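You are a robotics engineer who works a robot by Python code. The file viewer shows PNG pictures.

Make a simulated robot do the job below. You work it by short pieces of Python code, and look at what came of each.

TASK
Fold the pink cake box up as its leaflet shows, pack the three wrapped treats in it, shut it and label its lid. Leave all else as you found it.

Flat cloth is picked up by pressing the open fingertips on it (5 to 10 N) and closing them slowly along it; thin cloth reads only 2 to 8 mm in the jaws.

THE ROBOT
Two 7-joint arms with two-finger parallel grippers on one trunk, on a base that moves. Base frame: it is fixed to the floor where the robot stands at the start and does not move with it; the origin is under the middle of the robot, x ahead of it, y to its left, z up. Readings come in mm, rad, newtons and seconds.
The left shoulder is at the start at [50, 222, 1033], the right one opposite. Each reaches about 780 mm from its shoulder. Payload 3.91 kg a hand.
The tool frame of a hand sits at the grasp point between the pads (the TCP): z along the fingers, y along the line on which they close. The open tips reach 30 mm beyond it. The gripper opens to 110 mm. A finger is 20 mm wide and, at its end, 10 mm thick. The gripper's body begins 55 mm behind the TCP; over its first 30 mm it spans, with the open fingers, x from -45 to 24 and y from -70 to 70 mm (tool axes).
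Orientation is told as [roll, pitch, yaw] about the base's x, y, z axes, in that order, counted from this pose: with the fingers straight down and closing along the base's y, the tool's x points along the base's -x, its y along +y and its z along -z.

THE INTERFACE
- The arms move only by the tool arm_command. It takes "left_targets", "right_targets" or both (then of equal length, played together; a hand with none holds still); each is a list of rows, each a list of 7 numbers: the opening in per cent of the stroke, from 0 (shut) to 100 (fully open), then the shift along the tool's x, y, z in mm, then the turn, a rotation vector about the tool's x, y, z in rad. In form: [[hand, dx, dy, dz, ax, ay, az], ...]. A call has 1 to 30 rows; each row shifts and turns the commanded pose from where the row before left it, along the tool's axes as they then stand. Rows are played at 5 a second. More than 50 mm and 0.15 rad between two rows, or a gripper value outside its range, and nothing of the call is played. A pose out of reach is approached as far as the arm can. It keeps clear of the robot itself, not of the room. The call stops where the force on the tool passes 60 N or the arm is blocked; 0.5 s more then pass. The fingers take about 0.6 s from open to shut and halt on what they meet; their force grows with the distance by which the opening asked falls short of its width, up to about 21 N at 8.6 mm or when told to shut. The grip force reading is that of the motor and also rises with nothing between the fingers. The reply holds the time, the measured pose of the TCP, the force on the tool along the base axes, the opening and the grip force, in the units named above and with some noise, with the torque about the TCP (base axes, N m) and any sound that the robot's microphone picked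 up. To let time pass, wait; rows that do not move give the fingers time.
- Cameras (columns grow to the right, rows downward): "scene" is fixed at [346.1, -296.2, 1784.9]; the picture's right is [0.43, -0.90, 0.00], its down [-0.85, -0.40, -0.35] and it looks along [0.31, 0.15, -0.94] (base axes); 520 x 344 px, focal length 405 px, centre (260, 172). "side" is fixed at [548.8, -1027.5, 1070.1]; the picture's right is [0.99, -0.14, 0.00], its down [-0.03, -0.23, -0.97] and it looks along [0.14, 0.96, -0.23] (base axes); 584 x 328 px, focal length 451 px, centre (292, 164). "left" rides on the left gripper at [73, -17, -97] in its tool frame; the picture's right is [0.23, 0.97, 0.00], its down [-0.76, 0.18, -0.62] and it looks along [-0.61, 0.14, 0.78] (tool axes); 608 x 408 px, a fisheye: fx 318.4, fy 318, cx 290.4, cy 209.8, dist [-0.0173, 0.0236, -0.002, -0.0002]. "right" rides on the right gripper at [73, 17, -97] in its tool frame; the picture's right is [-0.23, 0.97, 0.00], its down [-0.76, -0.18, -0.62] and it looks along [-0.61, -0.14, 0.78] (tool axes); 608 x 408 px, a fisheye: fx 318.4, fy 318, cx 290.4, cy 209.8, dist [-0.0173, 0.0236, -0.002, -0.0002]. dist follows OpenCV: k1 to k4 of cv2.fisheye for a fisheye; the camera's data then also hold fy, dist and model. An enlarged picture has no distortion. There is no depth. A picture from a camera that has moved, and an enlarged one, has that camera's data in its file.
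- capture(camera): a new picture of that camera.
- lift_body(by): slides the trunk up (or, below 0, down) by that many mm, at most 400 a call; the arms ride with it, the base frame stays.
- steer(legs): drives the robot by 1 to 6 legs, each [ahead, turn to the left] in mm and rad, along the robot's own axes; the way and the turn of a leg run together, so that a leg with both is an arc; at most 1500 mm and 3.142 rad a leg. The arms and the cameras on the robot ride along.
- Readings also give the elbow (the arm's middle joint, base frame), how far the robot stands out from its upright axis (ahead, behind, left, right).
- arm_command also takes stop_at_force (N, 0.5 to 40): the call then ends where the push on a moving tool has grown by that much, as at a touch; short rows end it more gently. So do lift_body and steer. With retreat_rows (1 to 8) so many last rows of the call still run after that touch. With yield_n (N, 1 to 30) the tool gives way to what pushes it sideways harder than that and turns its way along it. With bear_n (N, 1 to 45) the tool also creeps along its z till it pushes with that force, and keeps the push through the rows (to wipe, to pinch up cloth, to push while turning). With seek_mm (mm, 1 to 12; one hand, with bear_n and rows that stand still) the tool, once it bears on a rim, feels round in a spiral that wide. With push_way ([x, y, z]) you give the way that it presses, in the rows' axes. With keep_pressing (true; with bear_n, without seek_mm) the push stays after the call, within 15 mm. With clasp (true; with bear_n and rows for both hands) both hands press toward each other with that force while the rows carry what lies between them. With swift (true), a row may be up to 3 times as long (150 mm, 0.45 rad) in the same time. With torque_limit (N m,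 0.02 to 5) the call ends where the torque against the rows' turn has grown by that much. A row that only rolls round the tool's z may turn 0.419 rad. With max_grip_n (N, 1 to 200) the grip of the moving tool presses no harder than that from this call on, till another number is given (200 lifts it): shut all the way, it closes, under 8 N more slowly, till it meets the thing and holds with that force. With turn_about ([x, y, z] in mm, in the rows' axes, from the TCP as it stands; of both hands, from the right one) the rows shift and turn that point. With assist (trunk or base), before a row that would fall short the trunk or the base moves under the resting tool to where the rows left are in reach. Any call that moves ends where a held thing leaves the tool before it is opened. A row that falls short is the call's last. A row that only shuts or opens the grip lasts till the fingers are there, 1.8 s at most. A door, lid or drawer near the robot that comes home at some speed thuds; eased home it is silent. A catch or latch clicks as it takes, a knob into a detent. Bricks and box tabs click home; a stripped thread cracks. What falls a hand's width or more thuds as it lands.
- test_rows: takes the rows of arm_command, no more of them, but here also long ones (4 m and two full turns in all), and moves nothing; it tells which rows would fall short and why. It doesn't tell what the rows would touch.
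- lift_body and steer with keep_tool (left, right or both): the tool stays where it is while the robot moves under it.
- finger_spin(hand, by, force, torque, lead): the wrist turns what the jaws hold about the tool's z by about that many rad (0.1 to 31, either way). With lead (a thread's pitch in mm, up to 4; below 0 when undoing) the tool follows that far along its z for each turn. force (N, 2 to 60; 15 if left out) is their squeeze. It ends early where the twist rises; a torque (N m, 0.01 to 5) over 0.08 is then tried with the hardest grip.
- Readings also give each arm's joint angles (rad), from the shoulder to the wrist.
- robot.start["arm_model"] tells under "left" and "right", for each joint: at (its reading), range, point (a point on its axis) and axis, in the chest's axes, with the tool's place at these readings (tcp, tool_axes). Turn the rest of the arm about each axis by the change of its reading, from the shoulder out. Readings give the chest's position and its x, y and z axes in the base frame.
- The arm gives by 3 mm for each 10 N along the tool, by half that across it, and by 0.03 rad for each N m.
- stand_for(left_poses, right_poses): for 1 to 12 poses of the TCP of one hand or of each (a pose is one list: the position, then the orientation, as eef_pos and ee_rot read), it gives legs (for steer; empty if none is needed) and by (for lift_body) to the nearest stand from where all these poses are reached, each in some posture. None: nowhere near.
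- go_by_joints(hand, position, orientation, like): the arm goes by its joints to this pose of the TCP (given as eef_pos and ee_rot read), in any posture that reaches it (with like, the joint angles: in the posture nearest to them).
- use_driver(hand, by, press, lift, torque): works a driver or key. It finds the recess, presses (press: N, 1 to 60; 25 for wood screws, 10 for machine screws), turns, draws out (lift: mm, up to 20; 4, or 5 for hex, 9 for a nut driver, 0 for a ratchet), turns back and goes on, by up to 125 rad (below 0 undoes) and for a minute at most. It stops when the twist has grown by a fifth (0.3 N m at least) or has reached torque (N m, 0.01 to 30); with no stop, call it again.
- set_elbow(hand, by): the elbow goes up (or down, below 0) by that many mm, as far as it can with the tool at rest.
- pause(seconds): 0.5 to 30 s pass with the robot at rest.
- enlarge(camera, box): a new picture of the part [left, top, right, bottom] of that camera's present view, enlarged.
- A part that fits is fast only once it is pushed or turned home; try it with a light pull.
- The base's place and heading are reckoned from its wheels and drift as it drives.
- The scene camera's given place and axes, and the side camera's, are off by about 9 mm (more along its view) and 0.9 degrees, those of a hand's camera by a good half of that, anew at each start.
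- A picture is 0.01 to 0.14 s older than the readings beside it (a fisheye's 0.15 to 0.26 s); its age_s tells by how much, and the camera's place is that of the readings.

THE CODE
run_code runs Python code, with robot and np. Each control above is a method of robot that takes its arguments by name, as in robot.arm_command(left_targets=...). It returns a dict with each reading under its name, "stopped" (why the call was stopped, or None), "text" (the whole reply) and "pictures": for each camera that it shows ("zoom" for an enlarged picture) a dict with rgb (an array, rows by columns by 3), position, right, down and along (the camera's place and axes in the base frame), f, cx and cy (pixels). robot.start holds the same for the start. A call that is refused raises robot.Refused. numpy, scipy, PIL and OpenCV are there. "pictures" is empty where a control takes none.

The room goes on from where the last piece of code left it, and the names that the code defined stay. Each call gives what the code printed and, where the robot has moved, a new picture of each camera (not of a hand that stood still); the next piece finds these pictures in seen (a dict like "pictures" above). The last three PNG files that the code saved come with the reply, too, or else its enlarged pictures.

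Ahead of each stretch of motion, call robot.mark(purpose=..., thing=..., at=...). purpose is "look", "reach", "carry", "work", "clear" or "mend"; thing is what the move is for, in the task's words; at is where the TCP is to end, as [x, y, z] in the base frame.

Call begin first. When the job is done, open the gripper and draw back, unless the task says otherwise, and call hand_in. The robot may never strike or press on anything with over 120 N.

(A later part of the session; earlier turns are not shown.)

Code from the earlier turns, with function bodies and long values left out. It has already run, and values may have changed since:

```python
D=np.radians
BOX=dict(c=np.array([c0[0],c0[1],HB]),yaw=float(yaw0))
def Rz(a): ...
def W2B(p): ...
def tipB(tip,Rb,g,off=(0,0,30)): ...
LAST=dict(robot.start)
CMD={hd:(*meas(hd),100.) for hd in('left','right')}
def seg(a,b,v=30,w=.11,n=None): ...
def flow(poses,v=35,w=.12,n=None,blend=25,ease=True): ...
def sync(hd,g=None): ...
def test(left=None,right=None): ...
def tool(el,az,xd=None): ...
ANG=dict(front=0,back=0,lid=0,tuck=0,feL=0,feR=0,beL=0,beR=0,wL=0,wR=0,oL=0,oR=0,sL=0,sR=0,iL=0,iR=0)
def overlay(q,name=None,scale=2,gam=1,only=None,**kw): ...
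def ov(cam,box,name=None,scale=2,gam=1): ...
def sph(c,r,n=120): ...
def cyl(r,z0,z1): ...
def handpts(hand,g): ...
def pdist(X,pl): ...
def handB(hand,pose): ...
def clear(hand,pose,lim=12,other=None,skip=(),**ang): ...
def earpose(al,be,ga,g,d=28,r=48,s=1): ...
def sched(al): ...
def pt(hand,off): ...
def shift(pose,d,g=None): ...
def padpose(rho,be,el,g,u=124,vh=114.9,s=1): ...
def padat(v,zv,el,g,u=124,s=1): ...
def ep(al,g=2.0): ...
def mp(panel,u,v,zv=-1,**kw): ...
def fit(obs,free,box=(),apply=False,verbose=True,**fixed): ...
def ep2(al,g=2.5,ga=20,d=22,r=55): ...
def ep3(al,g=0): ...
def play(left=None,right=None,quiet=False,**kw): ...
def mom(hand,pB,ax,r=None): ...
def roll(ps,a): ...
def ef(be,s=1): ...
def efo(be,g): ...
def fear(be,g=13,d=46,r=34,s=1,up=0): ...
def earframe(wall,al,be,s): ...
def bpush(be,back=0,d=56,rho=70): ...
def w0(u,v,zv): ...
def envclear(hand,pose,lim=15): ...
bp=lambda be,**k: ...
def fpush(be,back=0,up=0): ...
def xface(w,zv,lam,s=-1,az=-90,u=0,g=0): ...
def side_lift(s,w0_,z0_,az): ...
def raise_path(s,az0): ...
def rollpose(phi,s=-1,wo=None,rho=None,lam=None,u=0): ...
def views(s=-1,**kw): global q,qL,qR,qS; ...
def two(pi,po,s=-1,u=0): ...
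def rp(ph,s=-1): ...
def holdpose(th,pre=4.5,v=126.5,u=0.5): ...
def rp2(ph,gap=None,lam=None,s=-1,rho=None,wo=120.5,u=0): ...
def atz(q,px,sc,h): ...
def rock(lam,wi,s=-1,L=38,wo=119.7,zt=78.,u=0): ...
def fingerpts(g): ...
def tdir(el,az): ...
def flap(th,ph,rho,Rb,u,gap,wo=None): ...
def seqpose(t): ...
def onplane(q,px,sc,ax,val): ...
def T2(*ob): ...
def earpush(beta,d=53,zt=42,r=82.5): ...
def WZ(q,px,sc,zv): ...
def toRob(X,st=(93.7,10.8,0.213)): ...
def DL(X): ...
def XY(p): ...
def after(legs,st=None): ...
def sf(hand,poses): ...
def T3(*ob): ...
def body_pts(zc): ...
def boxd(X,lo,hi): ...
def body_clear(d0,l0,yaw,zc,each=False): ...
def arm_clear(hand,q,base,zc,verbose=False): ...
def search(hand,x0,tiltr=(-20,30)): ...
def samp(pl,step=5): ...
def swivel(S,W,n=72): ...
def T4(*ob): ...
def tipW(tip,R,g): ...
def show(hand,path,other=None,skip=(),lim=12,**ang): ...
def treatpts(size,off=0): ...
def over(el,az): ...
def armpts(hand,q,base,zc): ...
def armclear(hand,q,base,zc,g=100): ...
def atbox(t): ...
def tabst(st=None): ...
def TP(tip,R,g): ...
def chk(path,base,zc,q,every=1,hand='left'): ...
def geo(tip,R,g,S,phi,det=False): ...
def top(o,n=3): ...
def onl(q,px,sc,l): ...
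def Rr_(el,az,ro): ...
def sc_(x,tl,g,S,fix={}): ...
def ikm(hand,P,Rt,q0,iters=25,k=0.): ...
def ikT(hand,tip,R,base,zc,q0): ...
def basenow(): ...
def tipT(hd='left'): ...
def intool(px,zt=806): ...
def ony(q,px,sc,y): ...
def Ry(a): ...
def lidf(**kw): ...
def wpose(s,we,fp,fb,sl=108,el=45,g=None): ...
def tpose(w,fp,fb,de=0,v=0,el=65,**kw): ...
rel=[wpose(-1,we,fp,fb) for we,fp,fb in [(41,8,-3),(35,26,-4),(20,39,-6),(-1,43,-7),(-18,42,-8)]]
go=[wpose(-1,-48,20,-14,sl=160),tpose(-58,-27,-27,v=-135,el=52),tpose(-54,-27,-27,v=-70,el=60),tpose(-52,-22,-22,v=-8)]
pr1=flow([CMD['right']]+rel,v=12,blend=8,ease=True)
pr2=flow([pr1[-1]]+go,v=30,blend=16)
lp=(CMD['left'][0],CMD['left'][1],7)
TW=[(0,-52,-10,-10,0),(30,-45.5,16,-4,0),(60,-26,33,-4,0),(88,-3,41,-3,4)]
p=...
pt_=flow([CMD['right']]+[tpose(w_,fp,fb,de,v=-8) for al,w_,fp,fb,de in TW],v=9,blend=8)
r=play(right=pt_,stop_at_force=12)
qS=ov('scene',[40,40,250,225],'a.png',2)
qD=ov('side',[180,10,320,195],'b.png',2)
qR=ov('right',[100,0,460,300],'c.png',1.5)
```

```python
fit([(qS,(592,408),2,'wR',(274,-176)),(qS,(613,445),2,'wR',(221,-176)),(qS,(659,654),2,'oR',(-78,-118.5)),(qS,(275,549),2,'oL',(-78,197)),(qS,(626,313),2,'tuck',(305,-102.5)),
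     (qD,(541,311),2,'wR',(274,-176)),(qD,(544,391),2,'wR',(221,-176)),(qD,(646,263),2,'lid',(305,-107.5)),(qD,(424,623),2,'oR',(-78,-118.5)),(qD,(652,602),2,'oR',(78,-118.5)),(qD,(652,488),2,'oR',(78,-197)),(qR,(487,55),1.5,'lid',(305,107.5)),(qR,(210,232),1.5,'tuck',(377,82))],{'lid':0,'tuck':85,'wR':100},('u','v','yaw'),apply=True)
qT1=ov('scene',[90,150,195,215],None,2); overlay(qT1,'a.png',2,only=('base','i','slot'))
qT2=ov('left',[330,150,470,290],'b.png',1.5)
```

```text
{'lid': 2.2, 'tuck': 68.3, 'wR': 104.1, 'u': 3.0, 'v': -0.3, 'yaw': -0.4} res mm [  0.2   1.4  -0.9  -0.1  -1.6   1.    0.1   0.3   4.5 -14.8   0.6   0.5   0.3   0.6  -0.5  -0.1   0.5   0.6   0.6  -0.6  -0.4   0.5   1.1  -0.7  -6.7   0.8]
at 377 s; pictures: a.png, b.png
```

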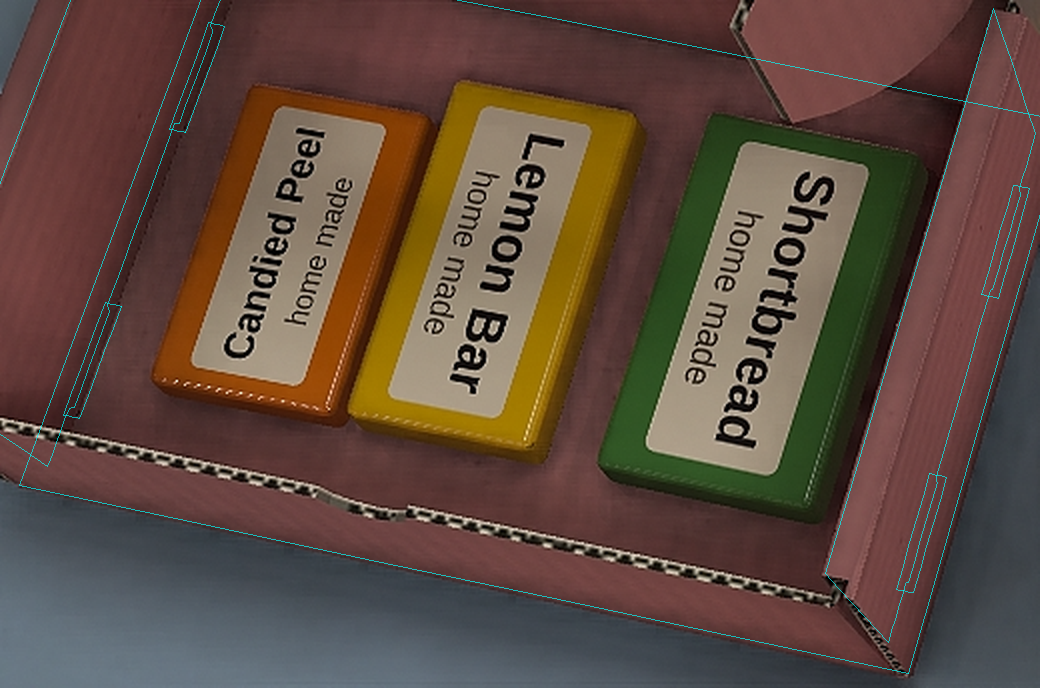

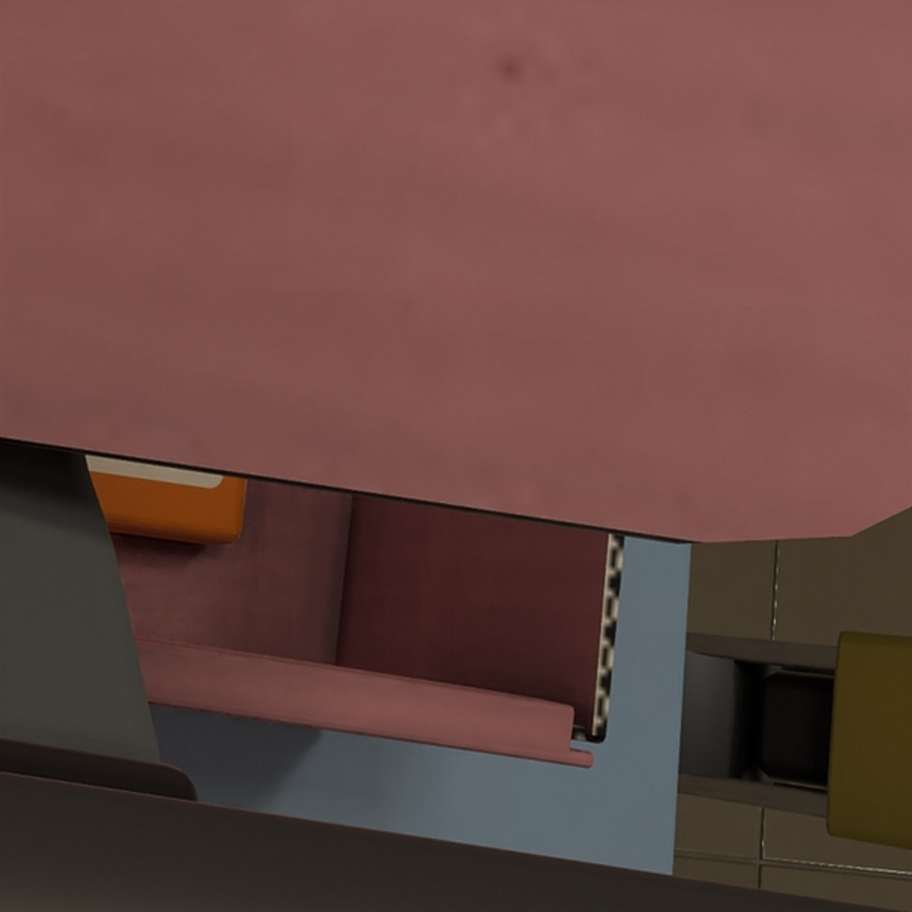

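```python
zf=BOX['c'][2]
print('orange',[W2B(WZ(qT1,px,2,zf+14)).round(1) for px in [(251,85),(151,381)]],[W2B(WZ(qT2,px,1.5,zf+z_)).round(1) for px,z_ in [((243,533),14),((238,543),0)]])
print('left strip inner',W2B(WZ(qT2,(573,706),1.5,zf+78.5)).round(1),'outer',W2B(WZ(qT2,(592,767),1.5,zf+78)).round(1))
print('left wall foot',[W2B(WZ(qT1,px,2,zf)).round(1) for px in [(178,145),(125,285)]])
for zz in (12,16,20): print(zz,'green',[W2B(WZ(qT1,px,2,zf+zz)).round(1) for px in [(921,155),(812,508),(598,462)]])
print('green bottom',[W2B(WZ(qT1,px,2,zf)).round(1) for px in [(821,523),(606,480)]])
print('right strip inner',[W2B(WZ(qT1,px,2,zf+78.5)).round(1) for px in [(825,574),(995,12)]])
for a in (98,101,104,107): print(a,mp('wL',221,176,wL=a,lid=92).round(1),mp('wL',274,176,wL=a,lid=92).round(1))
```

```text
orange [array([36.6, 89.6, 14. ]), array([-46.4,  87.6,  14. ])] [array([-47.4,  85.6,  14. ]), array([-53.2,  86.4,   0. ])]
left strip inner [-74.  108.9  78.5] outer [-78.6 117.6  78. ]
left wall foot [array([ 20.8, 109.2,   0. ]), array([-19.4, 109.6,   0. ])]
12 green [array([ 54.9, -86.4,  12. ]), array([-43.1, -85.6,  12. ]), array([-42.8, -29.3,  12. ])]
16 green [array([ 53.5, -87.5,  16. ]), array([-44.1, -86.8,  16. ]), array([-43.8, -30.6,  16. ])]
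20 green [array([ 52.2, -88.7,  20. ]), array([-45.1, -87.9,  20. ]), array([-44.7, -32. ,  20. ])]
green bottom [array([-43.6, -85.6,   0. ]), array([-44. , -28.7,   0. ])]
right strip inner [array([ -74.2, -111.7,   78.5]), array([  72.3, -112.4,   78.5])]
98 [13.7 97.5  9.1] [-39.1  97.5   9.1]
101 [13.7 94.   9.7] [-39.1  94.    9.7]
104 [13.7 90.5 10.4] [-39.1  90.5  10.4]
107 [13.7 87.  11.4] [-39.1  87.   11.4]
at 377 s; pictures: none, as the robot has not moved
```

```python
fit([(qS,(592,408),2,'wR',(274,-176)),(qS,(613,445),2,'wR',(221,-176)),(qS,(659,654),2,'oR',(-78,-118.5)),(qS,(275,549),2,'oL',(-78,197)),(qS,(572,383),2,'tuck',(377,-82)),(qS,(263,321),2,'tuck',(377,82)),
     (qD,(541,311),2,'wR',(274,-176)),(qD,(544,391),2,'wR',(221,-176)),(qD,(646,263),2,'lid',(305,-107.5)),(qD,(424,623),2,'oR',(-78,-118.5)),(qD,(652,602),2,'oR',(78,-118.5)),(qD,(652,488),2,'oR',(78,-197)),(qR,(487,55),1.5,'lid',(305,107.5))],{'lid':0,'tuck':85,'wR':100},('u','v','yaw'),apply=True)
print(pt('left',(10,0,30)).round(1),pt('right',(-10,-22,30)).round(1),pt('right',(-10,22,30)).round(1),lidf()[0],mp('lid',305,0))
rel=[wpose(1,we,fp,fb) for we,fp,fb in [(39,8,-4),(34,26,-5),(20,39,-6),(-1,43,-7),(-18,42,-8)]]
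pl1=flow([CMD['left']]+rel,v=12,blend=8)
RN=tool(36,0)
go=[tipB((25,165,180),over(55,-90),35),tipB((-40,140,172),tool(75,45),30),tipB((-25,58,165),tool(42,5),30),tipB((33,47,155),RN,40)]
pl2=flow([pl1[-1]]+go,v=32,w=.13,blend=20)
show('left',pl2,lim=14,other=CMD['right'],wL=104)
for v_ in (49,-49): print(v_,clear('left',tipB((33,v_,155),RN,100),14,other=CMD['right'],wL=82,wR=82))
q,w=chk(pl1+pl2+flow([pl2[-1],tipB((33,-49,155),RN,100)]),*basenow(),np.array(LAST['left_joint angles']),3,'left')
```

```text
{'lid': 2.3, 'tuck': 76.3, 'wR': 104.4, 'u': -0.2, 'v': -0.4, 'yaw': 0.1} res mm [ 0.2  1.4 -0.9 -0.1 -1.1  1.1  0.4  0.8 -9.  -2.5  4.   0.7  0.6  0.5  0.3  0.6 -0.5 -0.1  0.6  0.7  0.7 -0.6 -0.3  0.5  0.5 -0.1]
[ 75.8  69.5 183.9] [ 42.   -5.3 233.9] [ 85.8  -5.2 229.6] [79.324  0.    76.568] [ 78.62    0.    225.816]
[ 49. 144. 178.] 42  | 
[ 26. 163. 180.] 35  | 
[ 16. 162. 178.] 34  | 
[  8. 159. 176.] 34  | 
[  0. 156. 175.] 33  | 
[ -7. 154. 174.] 33  | 
[-14. 151. 173.] 32  | 
[-21. 148. 172.] 32  | 
[-28. 145. 172.] 31  | 
[-35. 143. 172.] 30  | 
[-39. 138. 172.] 30  | 
[-37. 127. 170.] 30  | 
[-35. 116. 169.] 30  | 
[-32. 104. 168.] 30  | 
[-30.  93. 167.] 30  | 
[-28.  80. 166.] 30  | 
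[-26.  68. 165.] 30  | 
[-15.  56. 163.] 32  | 
[ 17.  50. 158.] 37 f+/wL 8 | 
[ 33.  47. 155.] 40 f+/wL 4 | 
49 f+/wL -1
-49 f-/wR -1
[637.  56. 959.] 16 [ 1.09  0.57 -0.82  1.36  1.71 -1.46  2.18] 0.0 0.54 elb [ 396.  341. 1030.] wr [ 640.  212. 1115.] 481 {'body/box': 46, 'neck/box': 74, 'fore/box': 77}
[625.  85. 959.] 43 [ 1.05  0.65 -0.79  1.42  1.75 -1.48  2.16] 0.0 0.53 elb [ 381.  363. 1028.] wr [ 628.  240. 1115.] 471 {'body/box': 58, 'f-/box': 83, 'neck/box': 85}
[626. 112. 959.] 45 [ 1.05  0.7  -0.77  1.39  1.77 -1.51  2.1 ] 0.0 0.49 elb [ 374.  373. 1031.] wr [ 629.  267. 1115.] 475 {'body/box': 57, 'f-/box': 81, 'neck/box': 84}
[581. 142. 960.] 34 [ 1.1   0.81 -0.84  1.63  1.67 -1.63  2.2 ] 0.0 0.37 elb [ 360.  398. 1051.] wr [ 586.  249. 1152.] 430 {'body/box': 101, 'f+/box': 101, 'f-/box': 104}
[558. 134. 956.] 33 [ 1.2   0.75 -0.96  1.78  1.51 -1.77  2.14] 0.0 0.24 elb [ 378.  385. 1065.] wr [ 557.  184. 1170.] 399 {'f-/box': 101, 'f+/box': 104, 'body/box': 125}
[536. 126. 954.] 31 [ 1.29  0.68 -1.1   1.94  1.35 -1.91  2.08] 0.0 0.1 elb [ 397.  365. 1077.] wr [ 515.  119. 1173.] 365 {'f-/box': 104, 'f+/box': 112, 'body/box': 158}
[527. 109. 952.] 30 [ 1.35  0.59 -1.25  2.09  1.16 -1.98  2.01] 0.0 0.03 elb [ 414.  342. 1086.] wr [ 463.   67. 1158.] 329 {'f-/box': 106, 'f+/box': 116, 'body/box': 184}
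[533.  74. 949.] 30 [ 1.38  0.53 -1.41  2.22  0.87 -1.91  1.89] 0.0 0.1 elb [ 424.  325. 1089.] wr [ 412.   40. 1129.] 296 {'f-/box': 107, 'f+/box': 107, 'body/box': 187}
[548.  37. 945.] 32 [ 1.41  0.48 -1.61  2.28  0.55 -1.79  1.76] 0.0 0.22 elb [ 430.  313. 1092.] wr [ 382.   29. 1089.] 281 {'f+/box': 95, 'f-/box': 112, 'cam/board': 163}
[595.  11. 937.] 50 [ 1.41  0.44 -1.67  2.12  0.42 -1.62  1.69] 0.0 0.39 elb [ 434.  302. 1089.] wr [ 417.   15. 1066.] 322 {'f+/box': 80, 'f-/box': 122, 'body/box': 129}
[593. -69. 937.] 100 [ 1.39  0.16 -1.65  1.91  0.44 -1.69  1.71] 0.0 0.32 elb [ 452.  221. 1083.] wr [ 415.  -65. 1066.] 371 {'f+/box': 112, 'cam/board': 142, 'body/box': 157}
at 377 s; pictures: none, as the robot has not moved
```

```python
ANG['tuck']=81
go=[tipB((25,165,176),over(52,-90),35),tipB((-35,140,160),tool(75,45),30),tipB((-22,55,160),tool(42,5),30),tipB((-5,44,162),RN,30)]
pl2=flow([pl1[-1]]+go,v=32,w=.13,blend=20)
show('left',pl2[::2],lim=14,other=CMD['right'],wL=104); test(left=pl1+pl2)
robot.mark(purpose='clear',thing='left wing of the lid',at=pl1[-1][0].round().tolist())
r=play(left=pl1)
robot.mark(purpose='mend',thing='wings of the lid',at=pl2[-1][0].round().tolist())
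if not r['stopped']: r=play(left=pl2)
qS=ov('scene',[40,40,250,225],'a.png',2); qD=ov('side',[160,10,320,195],'b.png',2); qL=ov('left',[40,0,560,330],'c.png',1.5)
```

```text
[ 50. 143. 177.] 42  | 
[ 17. 162. 173.] 34  | 
[  3. 157. 168.] 33  | 
[-10. 151. 164.] 32  | 
[-22. 146. 162.] 31 body/tuck 13 | 
[-33. 141. 160.] 30 body/tuck 9 | 
[-31. 121. 159.] 30  | 
[-27.  98. 159.] 30  | 
[-24.  73. 159.] 30  | 
[-13.  49. 161.] 30  | 
left 27 every row is in reach
left joints allow a turn about the tool's z of: [5.061, -0.873] | stops so far: 2, the hardest at 62 N
left tipB [ 61.5 132.  178.5] F_B [-0.2 -1.  -0.4] T [0.03, 0.0, 0.02] gap 50.4 gf 0.0 off cmd [-0.4 -0.6  1.1] 0.003 q [1.049, 0.695, -0.785, 1.388, 1.773, -1.503, 2.101]
right tipB [ 63.3   2.3 235.8] F_B [-1.6 -0.4  4.7] T [-0.03, 0.14, -0.01] gap 44.5 gf 1.0 off cmd [1.2 0.2 3. ] 0.003 q [1.693, 0.29, -1.518, 1.164, -1.147, 1.412, -0.661]
left joints allow a turn about the tool's z of: [5.76, -2.443] | stops so far: 2, the hardest at 62 N
left tipB [ -5.2  43.8 163.2] F_B [-0.2 -0.3  0.9] T [-0.01, -0.01, -0.01] gap 33.4 gf 0.1 off cmd [-0.2 -0.2  1.2] 0.006 q [1.6, 0.443, -1.859, 2.272, 0.508, -1.639, 1.901]
right tipB [ 63.6   2.4 235.6] F_B [-1.5 -0.7  4.4] T [-0.01, 0.13, 0.0] gap 44.1 gf 0.6 off cmd [1.4 0.2 2.8] 0.005 q [1.705, 0.29, -1.534, 1.162, -1.133, 1.405, -0.665]
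at 383 s; pictures: scene, left, side, a.png, b.png, c.png
```

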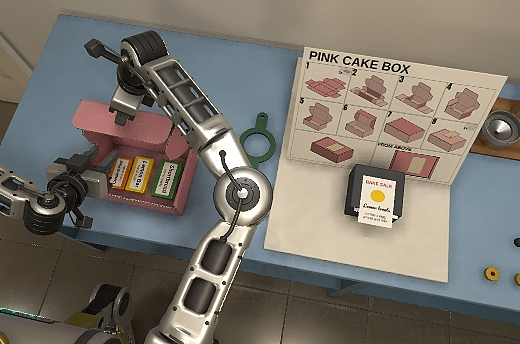

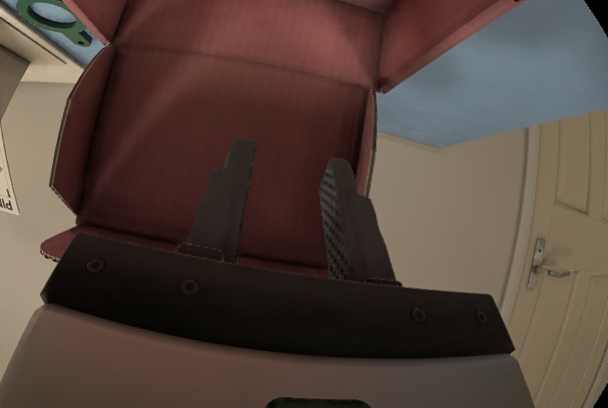

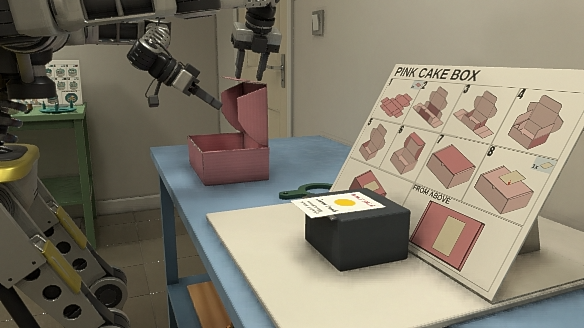

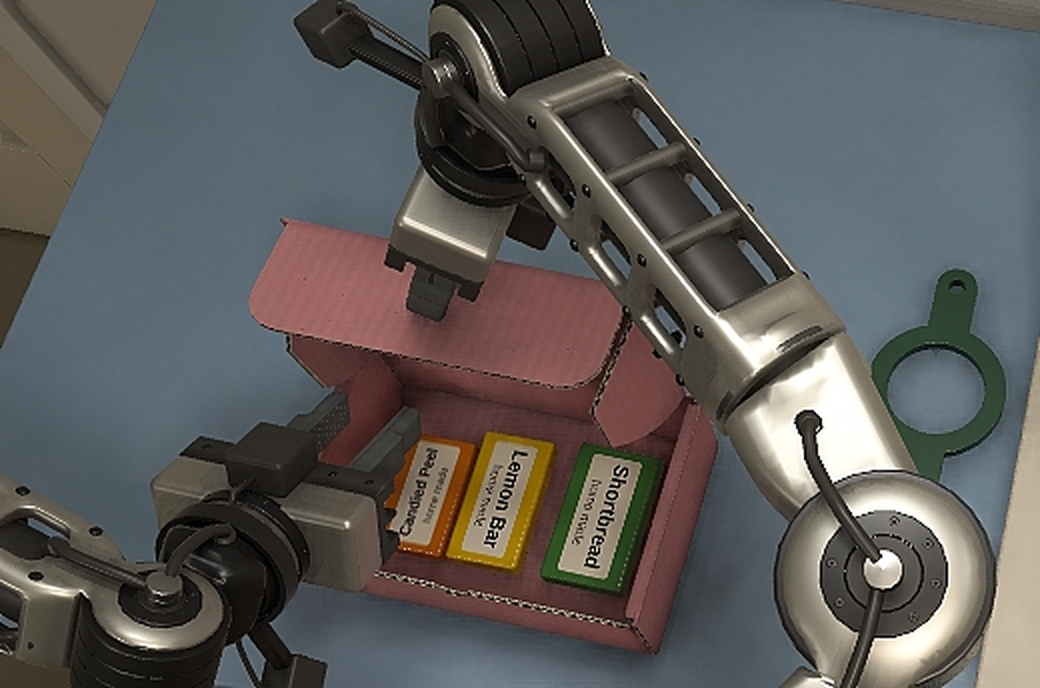

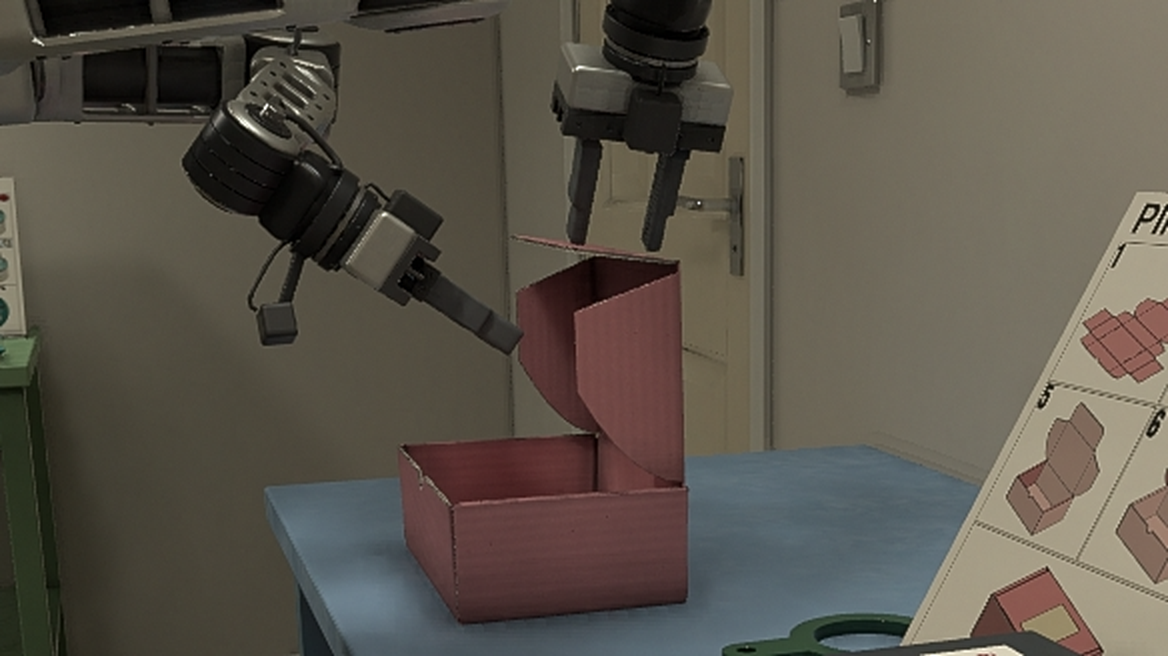

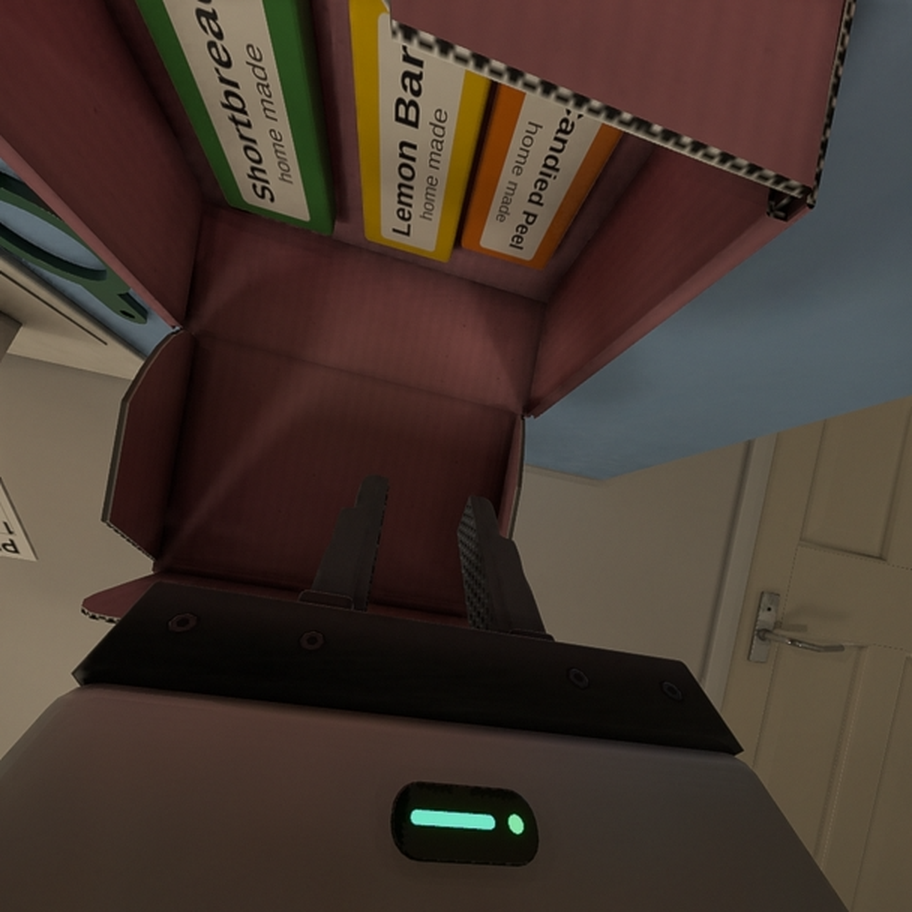

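```python
fit([(qS,(592,409),2,'wR',(274,-176)),(qS,(613,445),2,'wR',(221,-176)),(qS,(659,654),2,'oR',(-78,-118.5)),(qS,(287,347),2,'wL',(274,176)),(qS,(324,387),2,'wL',(221,176)),(qS,(281,219),2,'lid',(305,107.5)),
     (qD,(576,312),2,'wR',(274,-176)),(qD,(518,292),2,'wL',(274,176)),(qD,(680,262),2,'lid',(305,-107.5)),(qD,(460,623),2,'oR',(-78,-118.5)),(qD,(687,602),2,'oR',(78,-118.5)),(qL,(104,518),1.5,'wR',(274,-176)),(qL,(123,403),1.5,'wR',(221,-176))],{'lid':2,'wL':104,'wR':104},('u','v','yaw'),apply=True)
sync('left')
n0=tipB((30,44,156),RN,34); n1=tipB((30,52,156),RN,100); n2=tipB((30,-52,156),RN,100); n3=tipB((30,-20,156),RN,50)
for p,a,b in((n0,104,104),(n1,78,104),(n2,90,78)): print(clear('left',p,14,other=CMD['right'],wL=a,wR=b))
pn=flow([CMD['left'],n0],v=22)+seg(n0,n1,n=4)+flow([n1,tipB((30,-15,156),RN,100)],v=26)
pn+=seg(pn[-1],n2,n=5)+seg(n2,n3,n=3)
robot.mark(purpose='mend',thing='wings of the lid',at=n2[0].round().tolist())
r=play(left=pn)
qS=ov('scene',[40,40,250,225],'a.png',2); qL=ov('left',[40,0,560,330],'c.png',1.5)
```

```text
{'lid': 2.3, 'wL': 103.1, 'wR': 101.2, 'u': 0.5, 'v': 1.6, 'yaw': -0.2} res mm [ 2.1  1.9  1.   1.  -2.9  0.6  0.6  1.6 -0.5 -0.2  0.4 -0.   0.8  0.1 -0.2 -0.6  0.1  0.5  0.   0.2  0.6 -0.9  0.7  2.8  0.8 -0.5]
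f+/wL 11
f+/wL -1
f-/wR -1
left joints allow a turn about the tool's z of: [3.491, -2.269] | stops so far: 2, the hardest at 62 N
left tipB [ 32.2 -21.5 153.7] F_B [ 0.   0.1 -0.6] T [-0.01, 0.0, -0.03] gap 54.8 gf 0.0 off cmd [ 2.3 -1.5 -2.2] 0.003 q [1.553, 0.232, -1.827, 1.991, 0.531, -1.583, 1.869]
right tipB [ 62.8   1.  235.4] F_B [0.4 0.3 3.8] T [0.0, 0.16, 0.01] gap 44.1 gf 0.3 off cmd [1.2 0.3 2.6] 0.006 q [1.698, 0.291, -1.538, 1.168, -1.136, 1.4, -0.667]
at 388 s; pictures: scene, left, side, a.png, c.png
```

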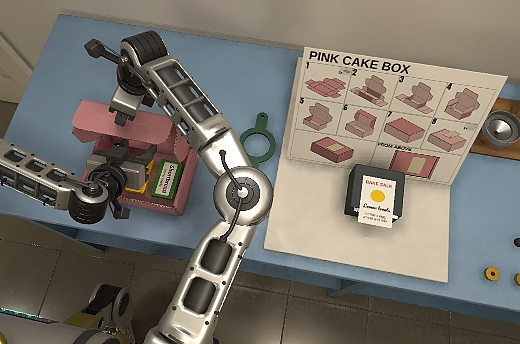

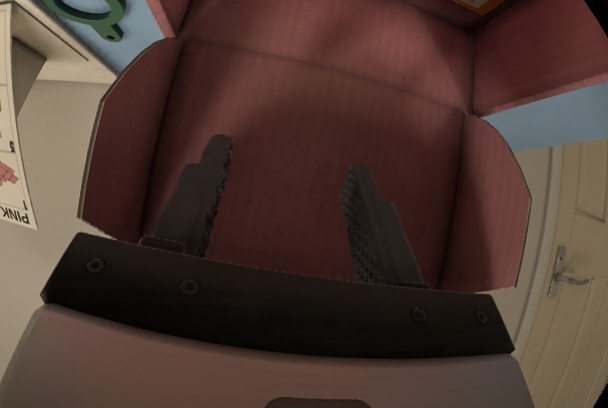

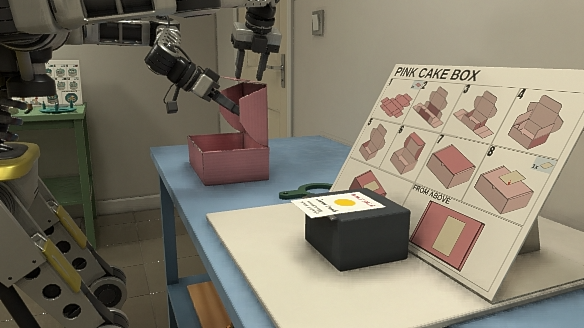

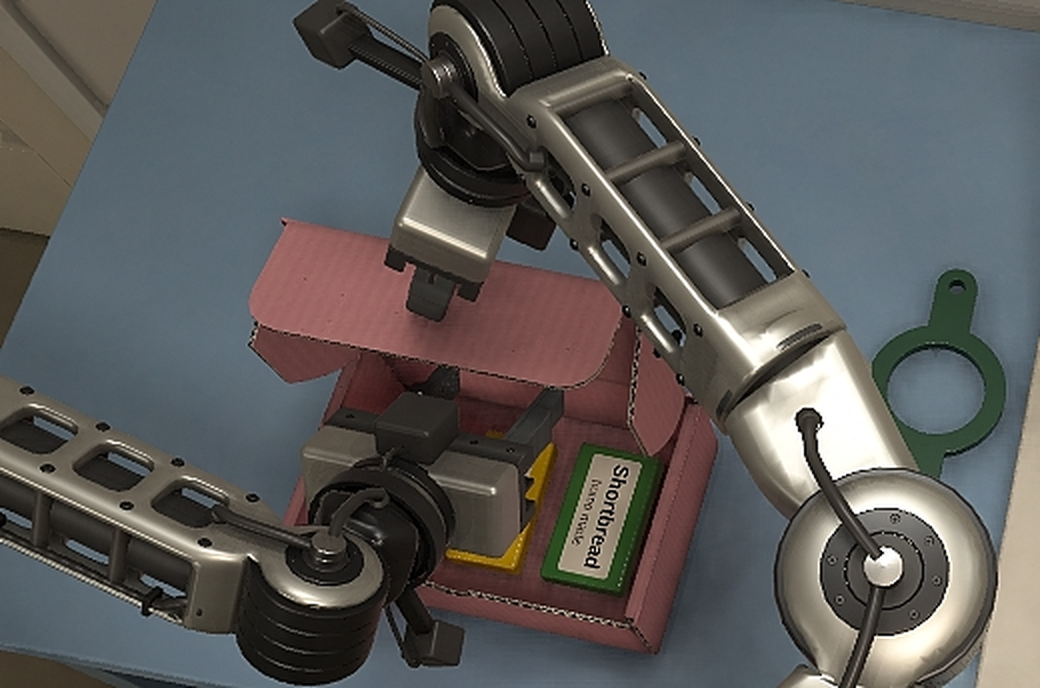

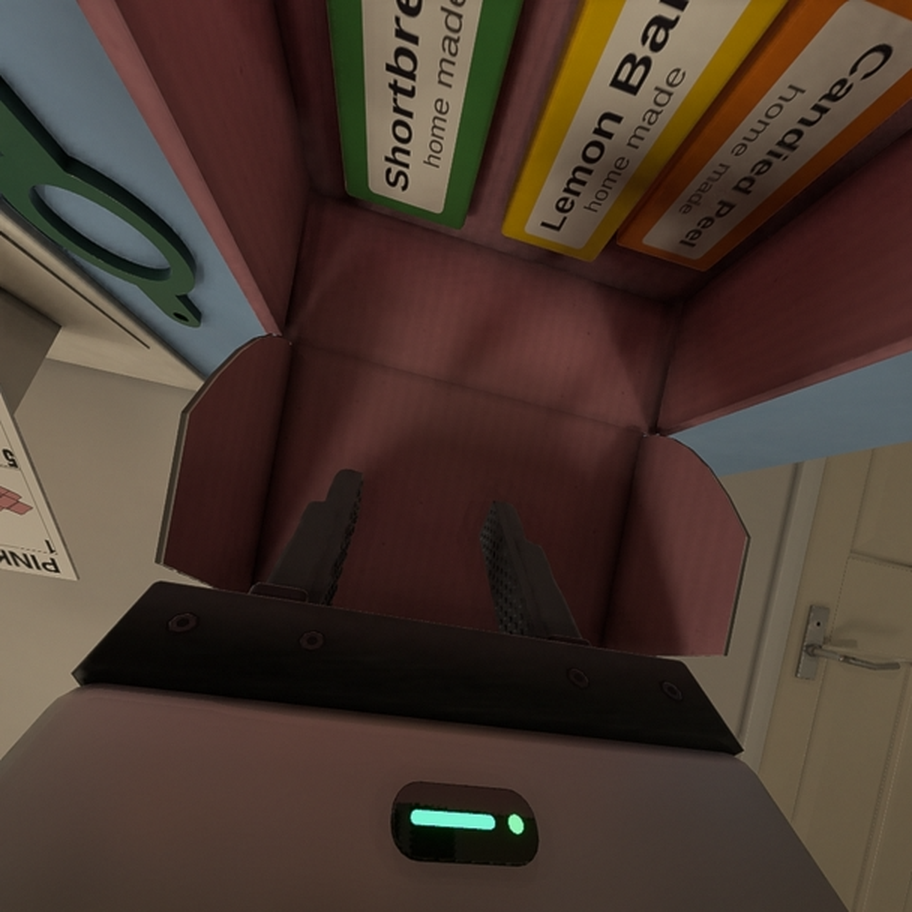

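```python
obS=[(qS,(631,420),2,'wR',(274,-176)),(qS,(656,456),2,'wR',(221,-176)),(qS,(659,654),2,'oR',(-78,-118.5)),(qS,(250,341),2,'wL',(274,176)),(qS,(288,383),2,'wL',(221,176)),(qS,(281,219),2,'lid',(305,107.5))]
obL=[(qL,(159,562),1.5,'wR',(274,-176)),(qL,(184,413),1.5,'wR',(221,-176)),(qL,(727,654),1.5,'wL',(274,176)),(qL,(748,537),1.5,'wL',(221,176)),(qL,(291,343),1.5,'lid',(155,-107.5)),(qL,(641,432),1.5,'lid',(155,107.5))]
fit(obS,{'wL':90,'wR':90},('u','v')); fit(obL,{'wL':90,'wR':90},('u','v','yaw'))
qa=ov('left',[130,0,230,80],'a.png',1.5); qb=ov('left',[420,70,520,150],'b.png',1.5)
```

```text
{'wL': 83.2, 'wR': 81.9, 'u': 0.3, 'v': -0.9} res mm [ 2.6  0.4 -2.3 -0.8 -2.   0.5  0.2  1.7 -0.2 -1.3  1.5 -0.2]
{'wL': 80.2, 'wR': 83.9, 'u': 1.1, 'v': 1.4, 'yaw': 0.8} res mm [-0.2 -0.2  0.2  0.1 -1.   0.3  0.7  0.3  0.2 -0.2 -0.1 -0.1]
at 388 s; pictures: a.png, b.png
```

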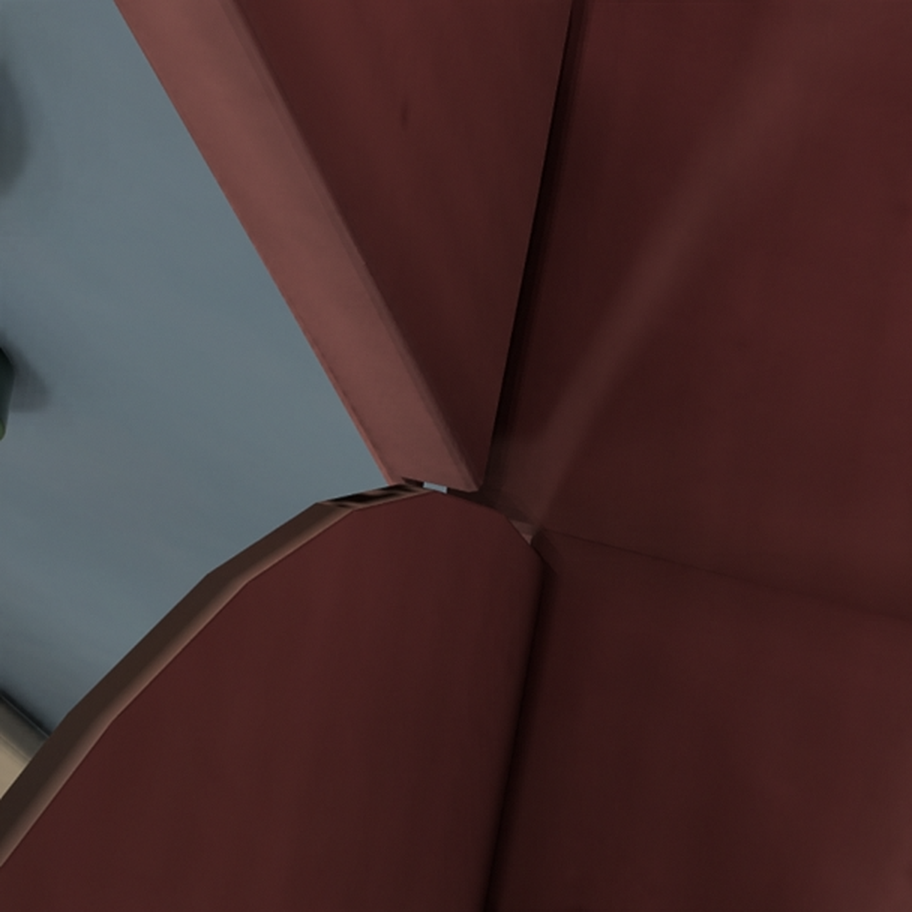

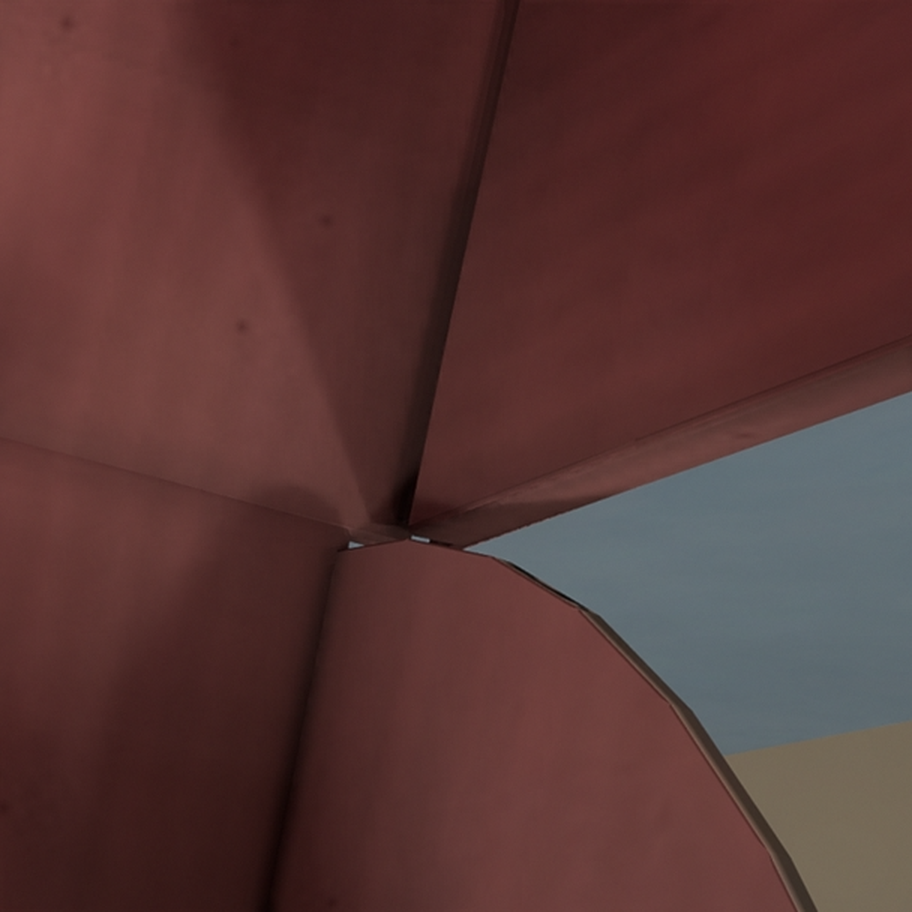

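```python
BOX['c']=BOX['c']+Rz(BOX['yaw'])@[0.5,0.8,0]; ANG['wL']=81; ANG['wR']=83
sync('left')
N=lambda u,v,g=100: tipB((u,v,156),RN,g)
def fl(a,ways,**k): return flow([a]+ways,**k)
p1=fl(CMD['left'],[N(-6,-30,80),N(-6,-78),N(28,-80)],v=26,blend=8)
p2=seg(p1[-1],N(28,-51),n=3)+[N(28,-51)]
p3=fl(p2[-1],[N(-8,-55),N(-8,78),N(28,80)],v=30,blend=8)
show('left',p1+p3[2:],lim=8,other=CMD['right'])
robot.mark(purpose='mend',thing='wings of the lid',at=N(28,51)[0].round().tolist())
r=play(left=p1+p2+p3)
if not r['stopped']:
    sync('left')
    p4=seg(CMD['left'],N(28,51.5),n=3)+[N(28,51.5)]; p4+=fl(p4[-1],[N(-25,60)],v=26)
    r=play(left=p4)
qS=ov('scene',[40,40,250,225],'a.png',2); qL=ov('left',[40,0,560,330],'c.png',1.5)
```

```text
[ 20. -25. 154.] 59  | 
[ -2. -30. 156.] 77  | 
[ -6. -52. 156.] 89  | 
[ -5. -75. 156.] 99  | 
[ 16. -79. 156.] 100  | 
[ 28. -80. 156.] 100  | 
[ -8. -17. 156.] 100  | 
[ -8.  12. 156.] 100  | 
[ -8.  40. 156.] 100  | 
[ -8.  69. 156.] 100  | 
[ 14.  79. 156.] 100  | 
[ 28.  80. 156.] 100  | 
left joints allow a turn about the tool's z of: [5.411, -2.618] | stops so far: 2, the hardest at 62 N
left tipB [ 27.8  82.6 158.4] F_B [ 0.5  0.3 -0.1] T [0.03, 0.03, -0.02] gap 108.2 gf 0.0 off cmd [-0.1  2.5  2.5] 0.003 q [1.606, 0.607, -1.902, 2.231, 0.45, -1.457, 1.815]
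right tipB [ 62.5   0.1 235.5] F_B [-0.9 -0.1  4.1] T [-0.03, 0.15, 0.02] gap 44.1 gf 0.6 off cmd [1.3 0.3 2.7] 0.004 q [1.696, 0.291, -1.538, 1.168, -1.138, 1.396, -0.667]
left joints allow a turn about the tool's z of: [5.76, -2.443] | stops so far: 2, the hardest at 62 N
left tipB [-26.1  59.9 154.7] F_B [ 0.7  0.  -0.1] T [0.02, -0.02, 0.02] gap 108.2 gf 0.1 off cmd [-1.1 -0.1 -1.2] 0.002 q [1.569, 0.499, -1.909, 2.36, 0.435, -1.667, 1.941]
right tipB [ 62.5   0.1 235.3] F_B [-1.  -0.6  4.5] T [-0.03, 0.12, 0.01] gap 44.1 gf 0.1 off cmd [1.3 0.3 2.5] 0.004 q [1.696, 0.291, -1.538, 1.168, -1.138, 1.396, -0.667]
at 394 s; pictures: scene, left, side, a.png, c.png
```

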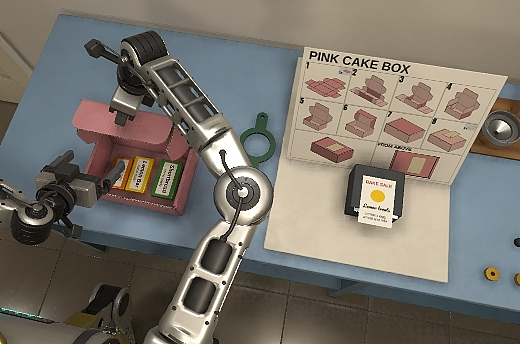

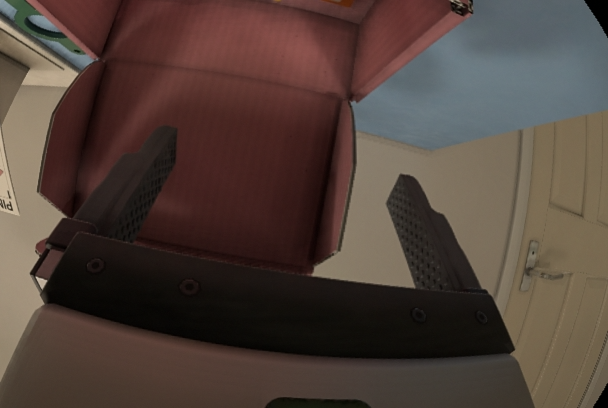

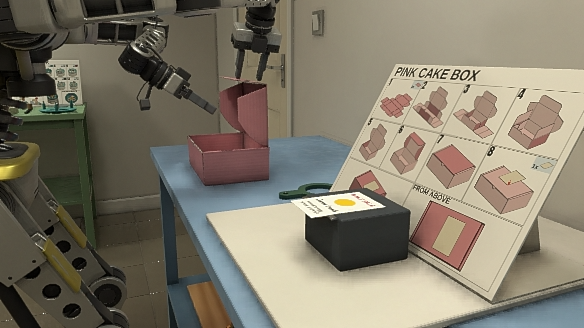

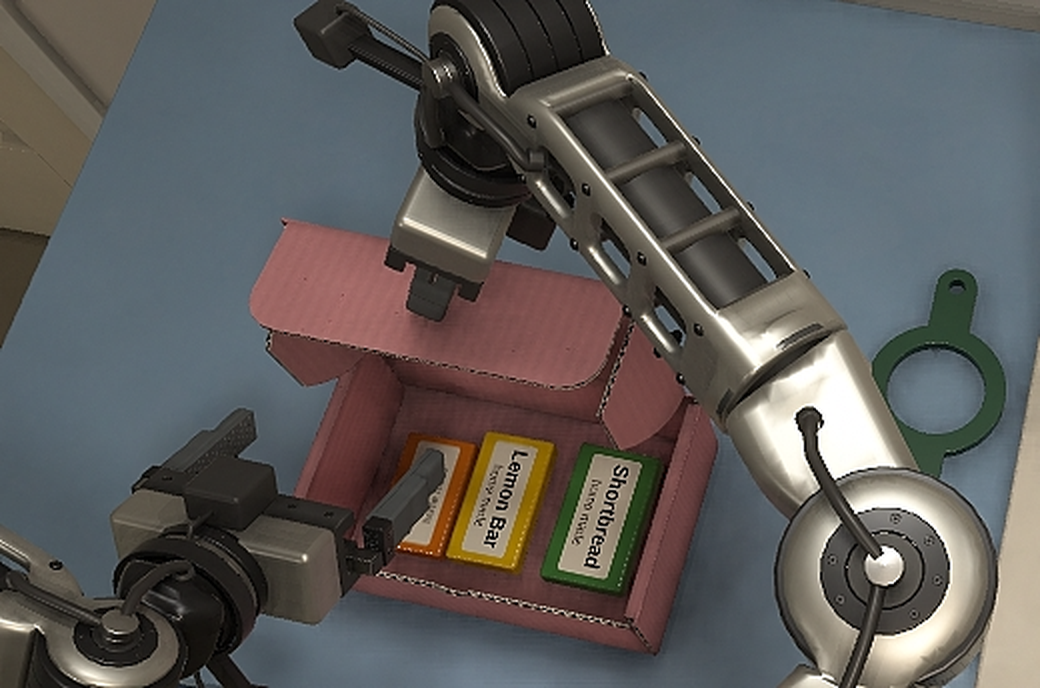

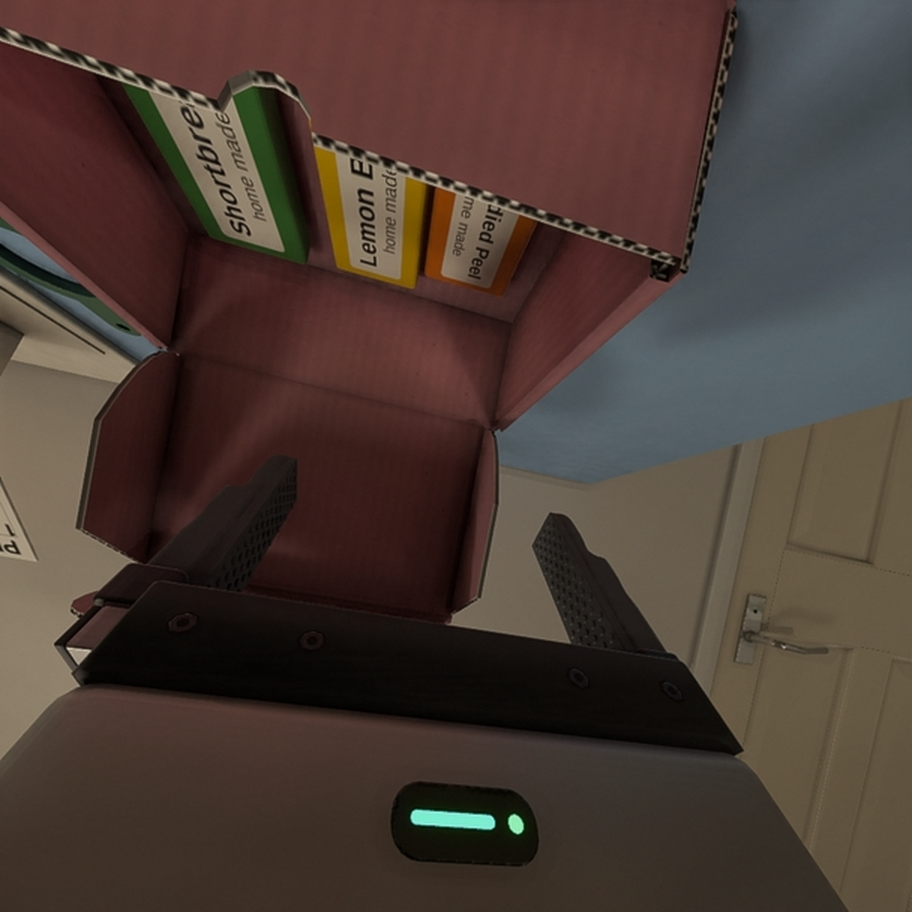

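```python
obS=[(qS,(599,415),2,'wR',(274,-176)),(qS,(622,450),2,'wR',(221,-176)),(qS,(659,654),2,'oR',(-78,-118.5)),(qS,(266,345),2,'wL',(274,176)),(qS,(304,386),2,'wL',(221,176)),(qS,(281,219),2,'lid',(305,107.5))]
obL=[(qL,(79,528),1.5,'wR',(274,-176)),(qL,(98,421),1.5,'wR',(221,-176)),(qL,(481,597),1.5,'wL',(274,176)),(qL,(496,499),1.5,'wL',(221,176)),(qL,(179,355),1.5,'lid',(155,-107.5)),(qL,(484,428),1.5,'lid',(155,107.5)),(qL,(686,265),1.5,'front',(-154.5,115.5))]
fit(obS,{'wL':90,'wR':90},('u','v')); fit(obL,{'wL':90,'wR':90,'front':88},('u','v','yaw'))
qD=ov('side',[180,50,290,195],None,2); overlay(qD,'a.png',2,wL=92,wR=96); qR=ov('right',[100,0,460,300],None,1.5); overlay(qR,'b.png',1.5,only=('lid','tuck'))
print(pt('right',(-10,-22,30)).round(1),pt('right',(-10,22,30)).round(1),mp('lid',305,0))
```

```text
{'wL': 92.3, 'wR': 98.0, 'u': -0.4, 'v': -1.1} res mm [ 1.9 -0.3 -0.7 -0.8 -2.6  0.6  0.5  1.9 -0.6 -0.5  0.8 -0. ]
{'wL': 91.6, 'wR': 97.8, 'front': 84.7, 'u': 1.1, 'v': 0.1, 'yaw': -0.8} res mm [ 0.4  1.  -0.4 -0.3 -0.9 -0.2  0.6  4.   0.5 -1.8  0.   0.9 -0.3 -0.3]
[ 40.2  -9.1 233.3] [ 84.   -8.8 228.8] [ 78.602   0.    225.816]
at 394 s; pictures: a.png, b.png
```

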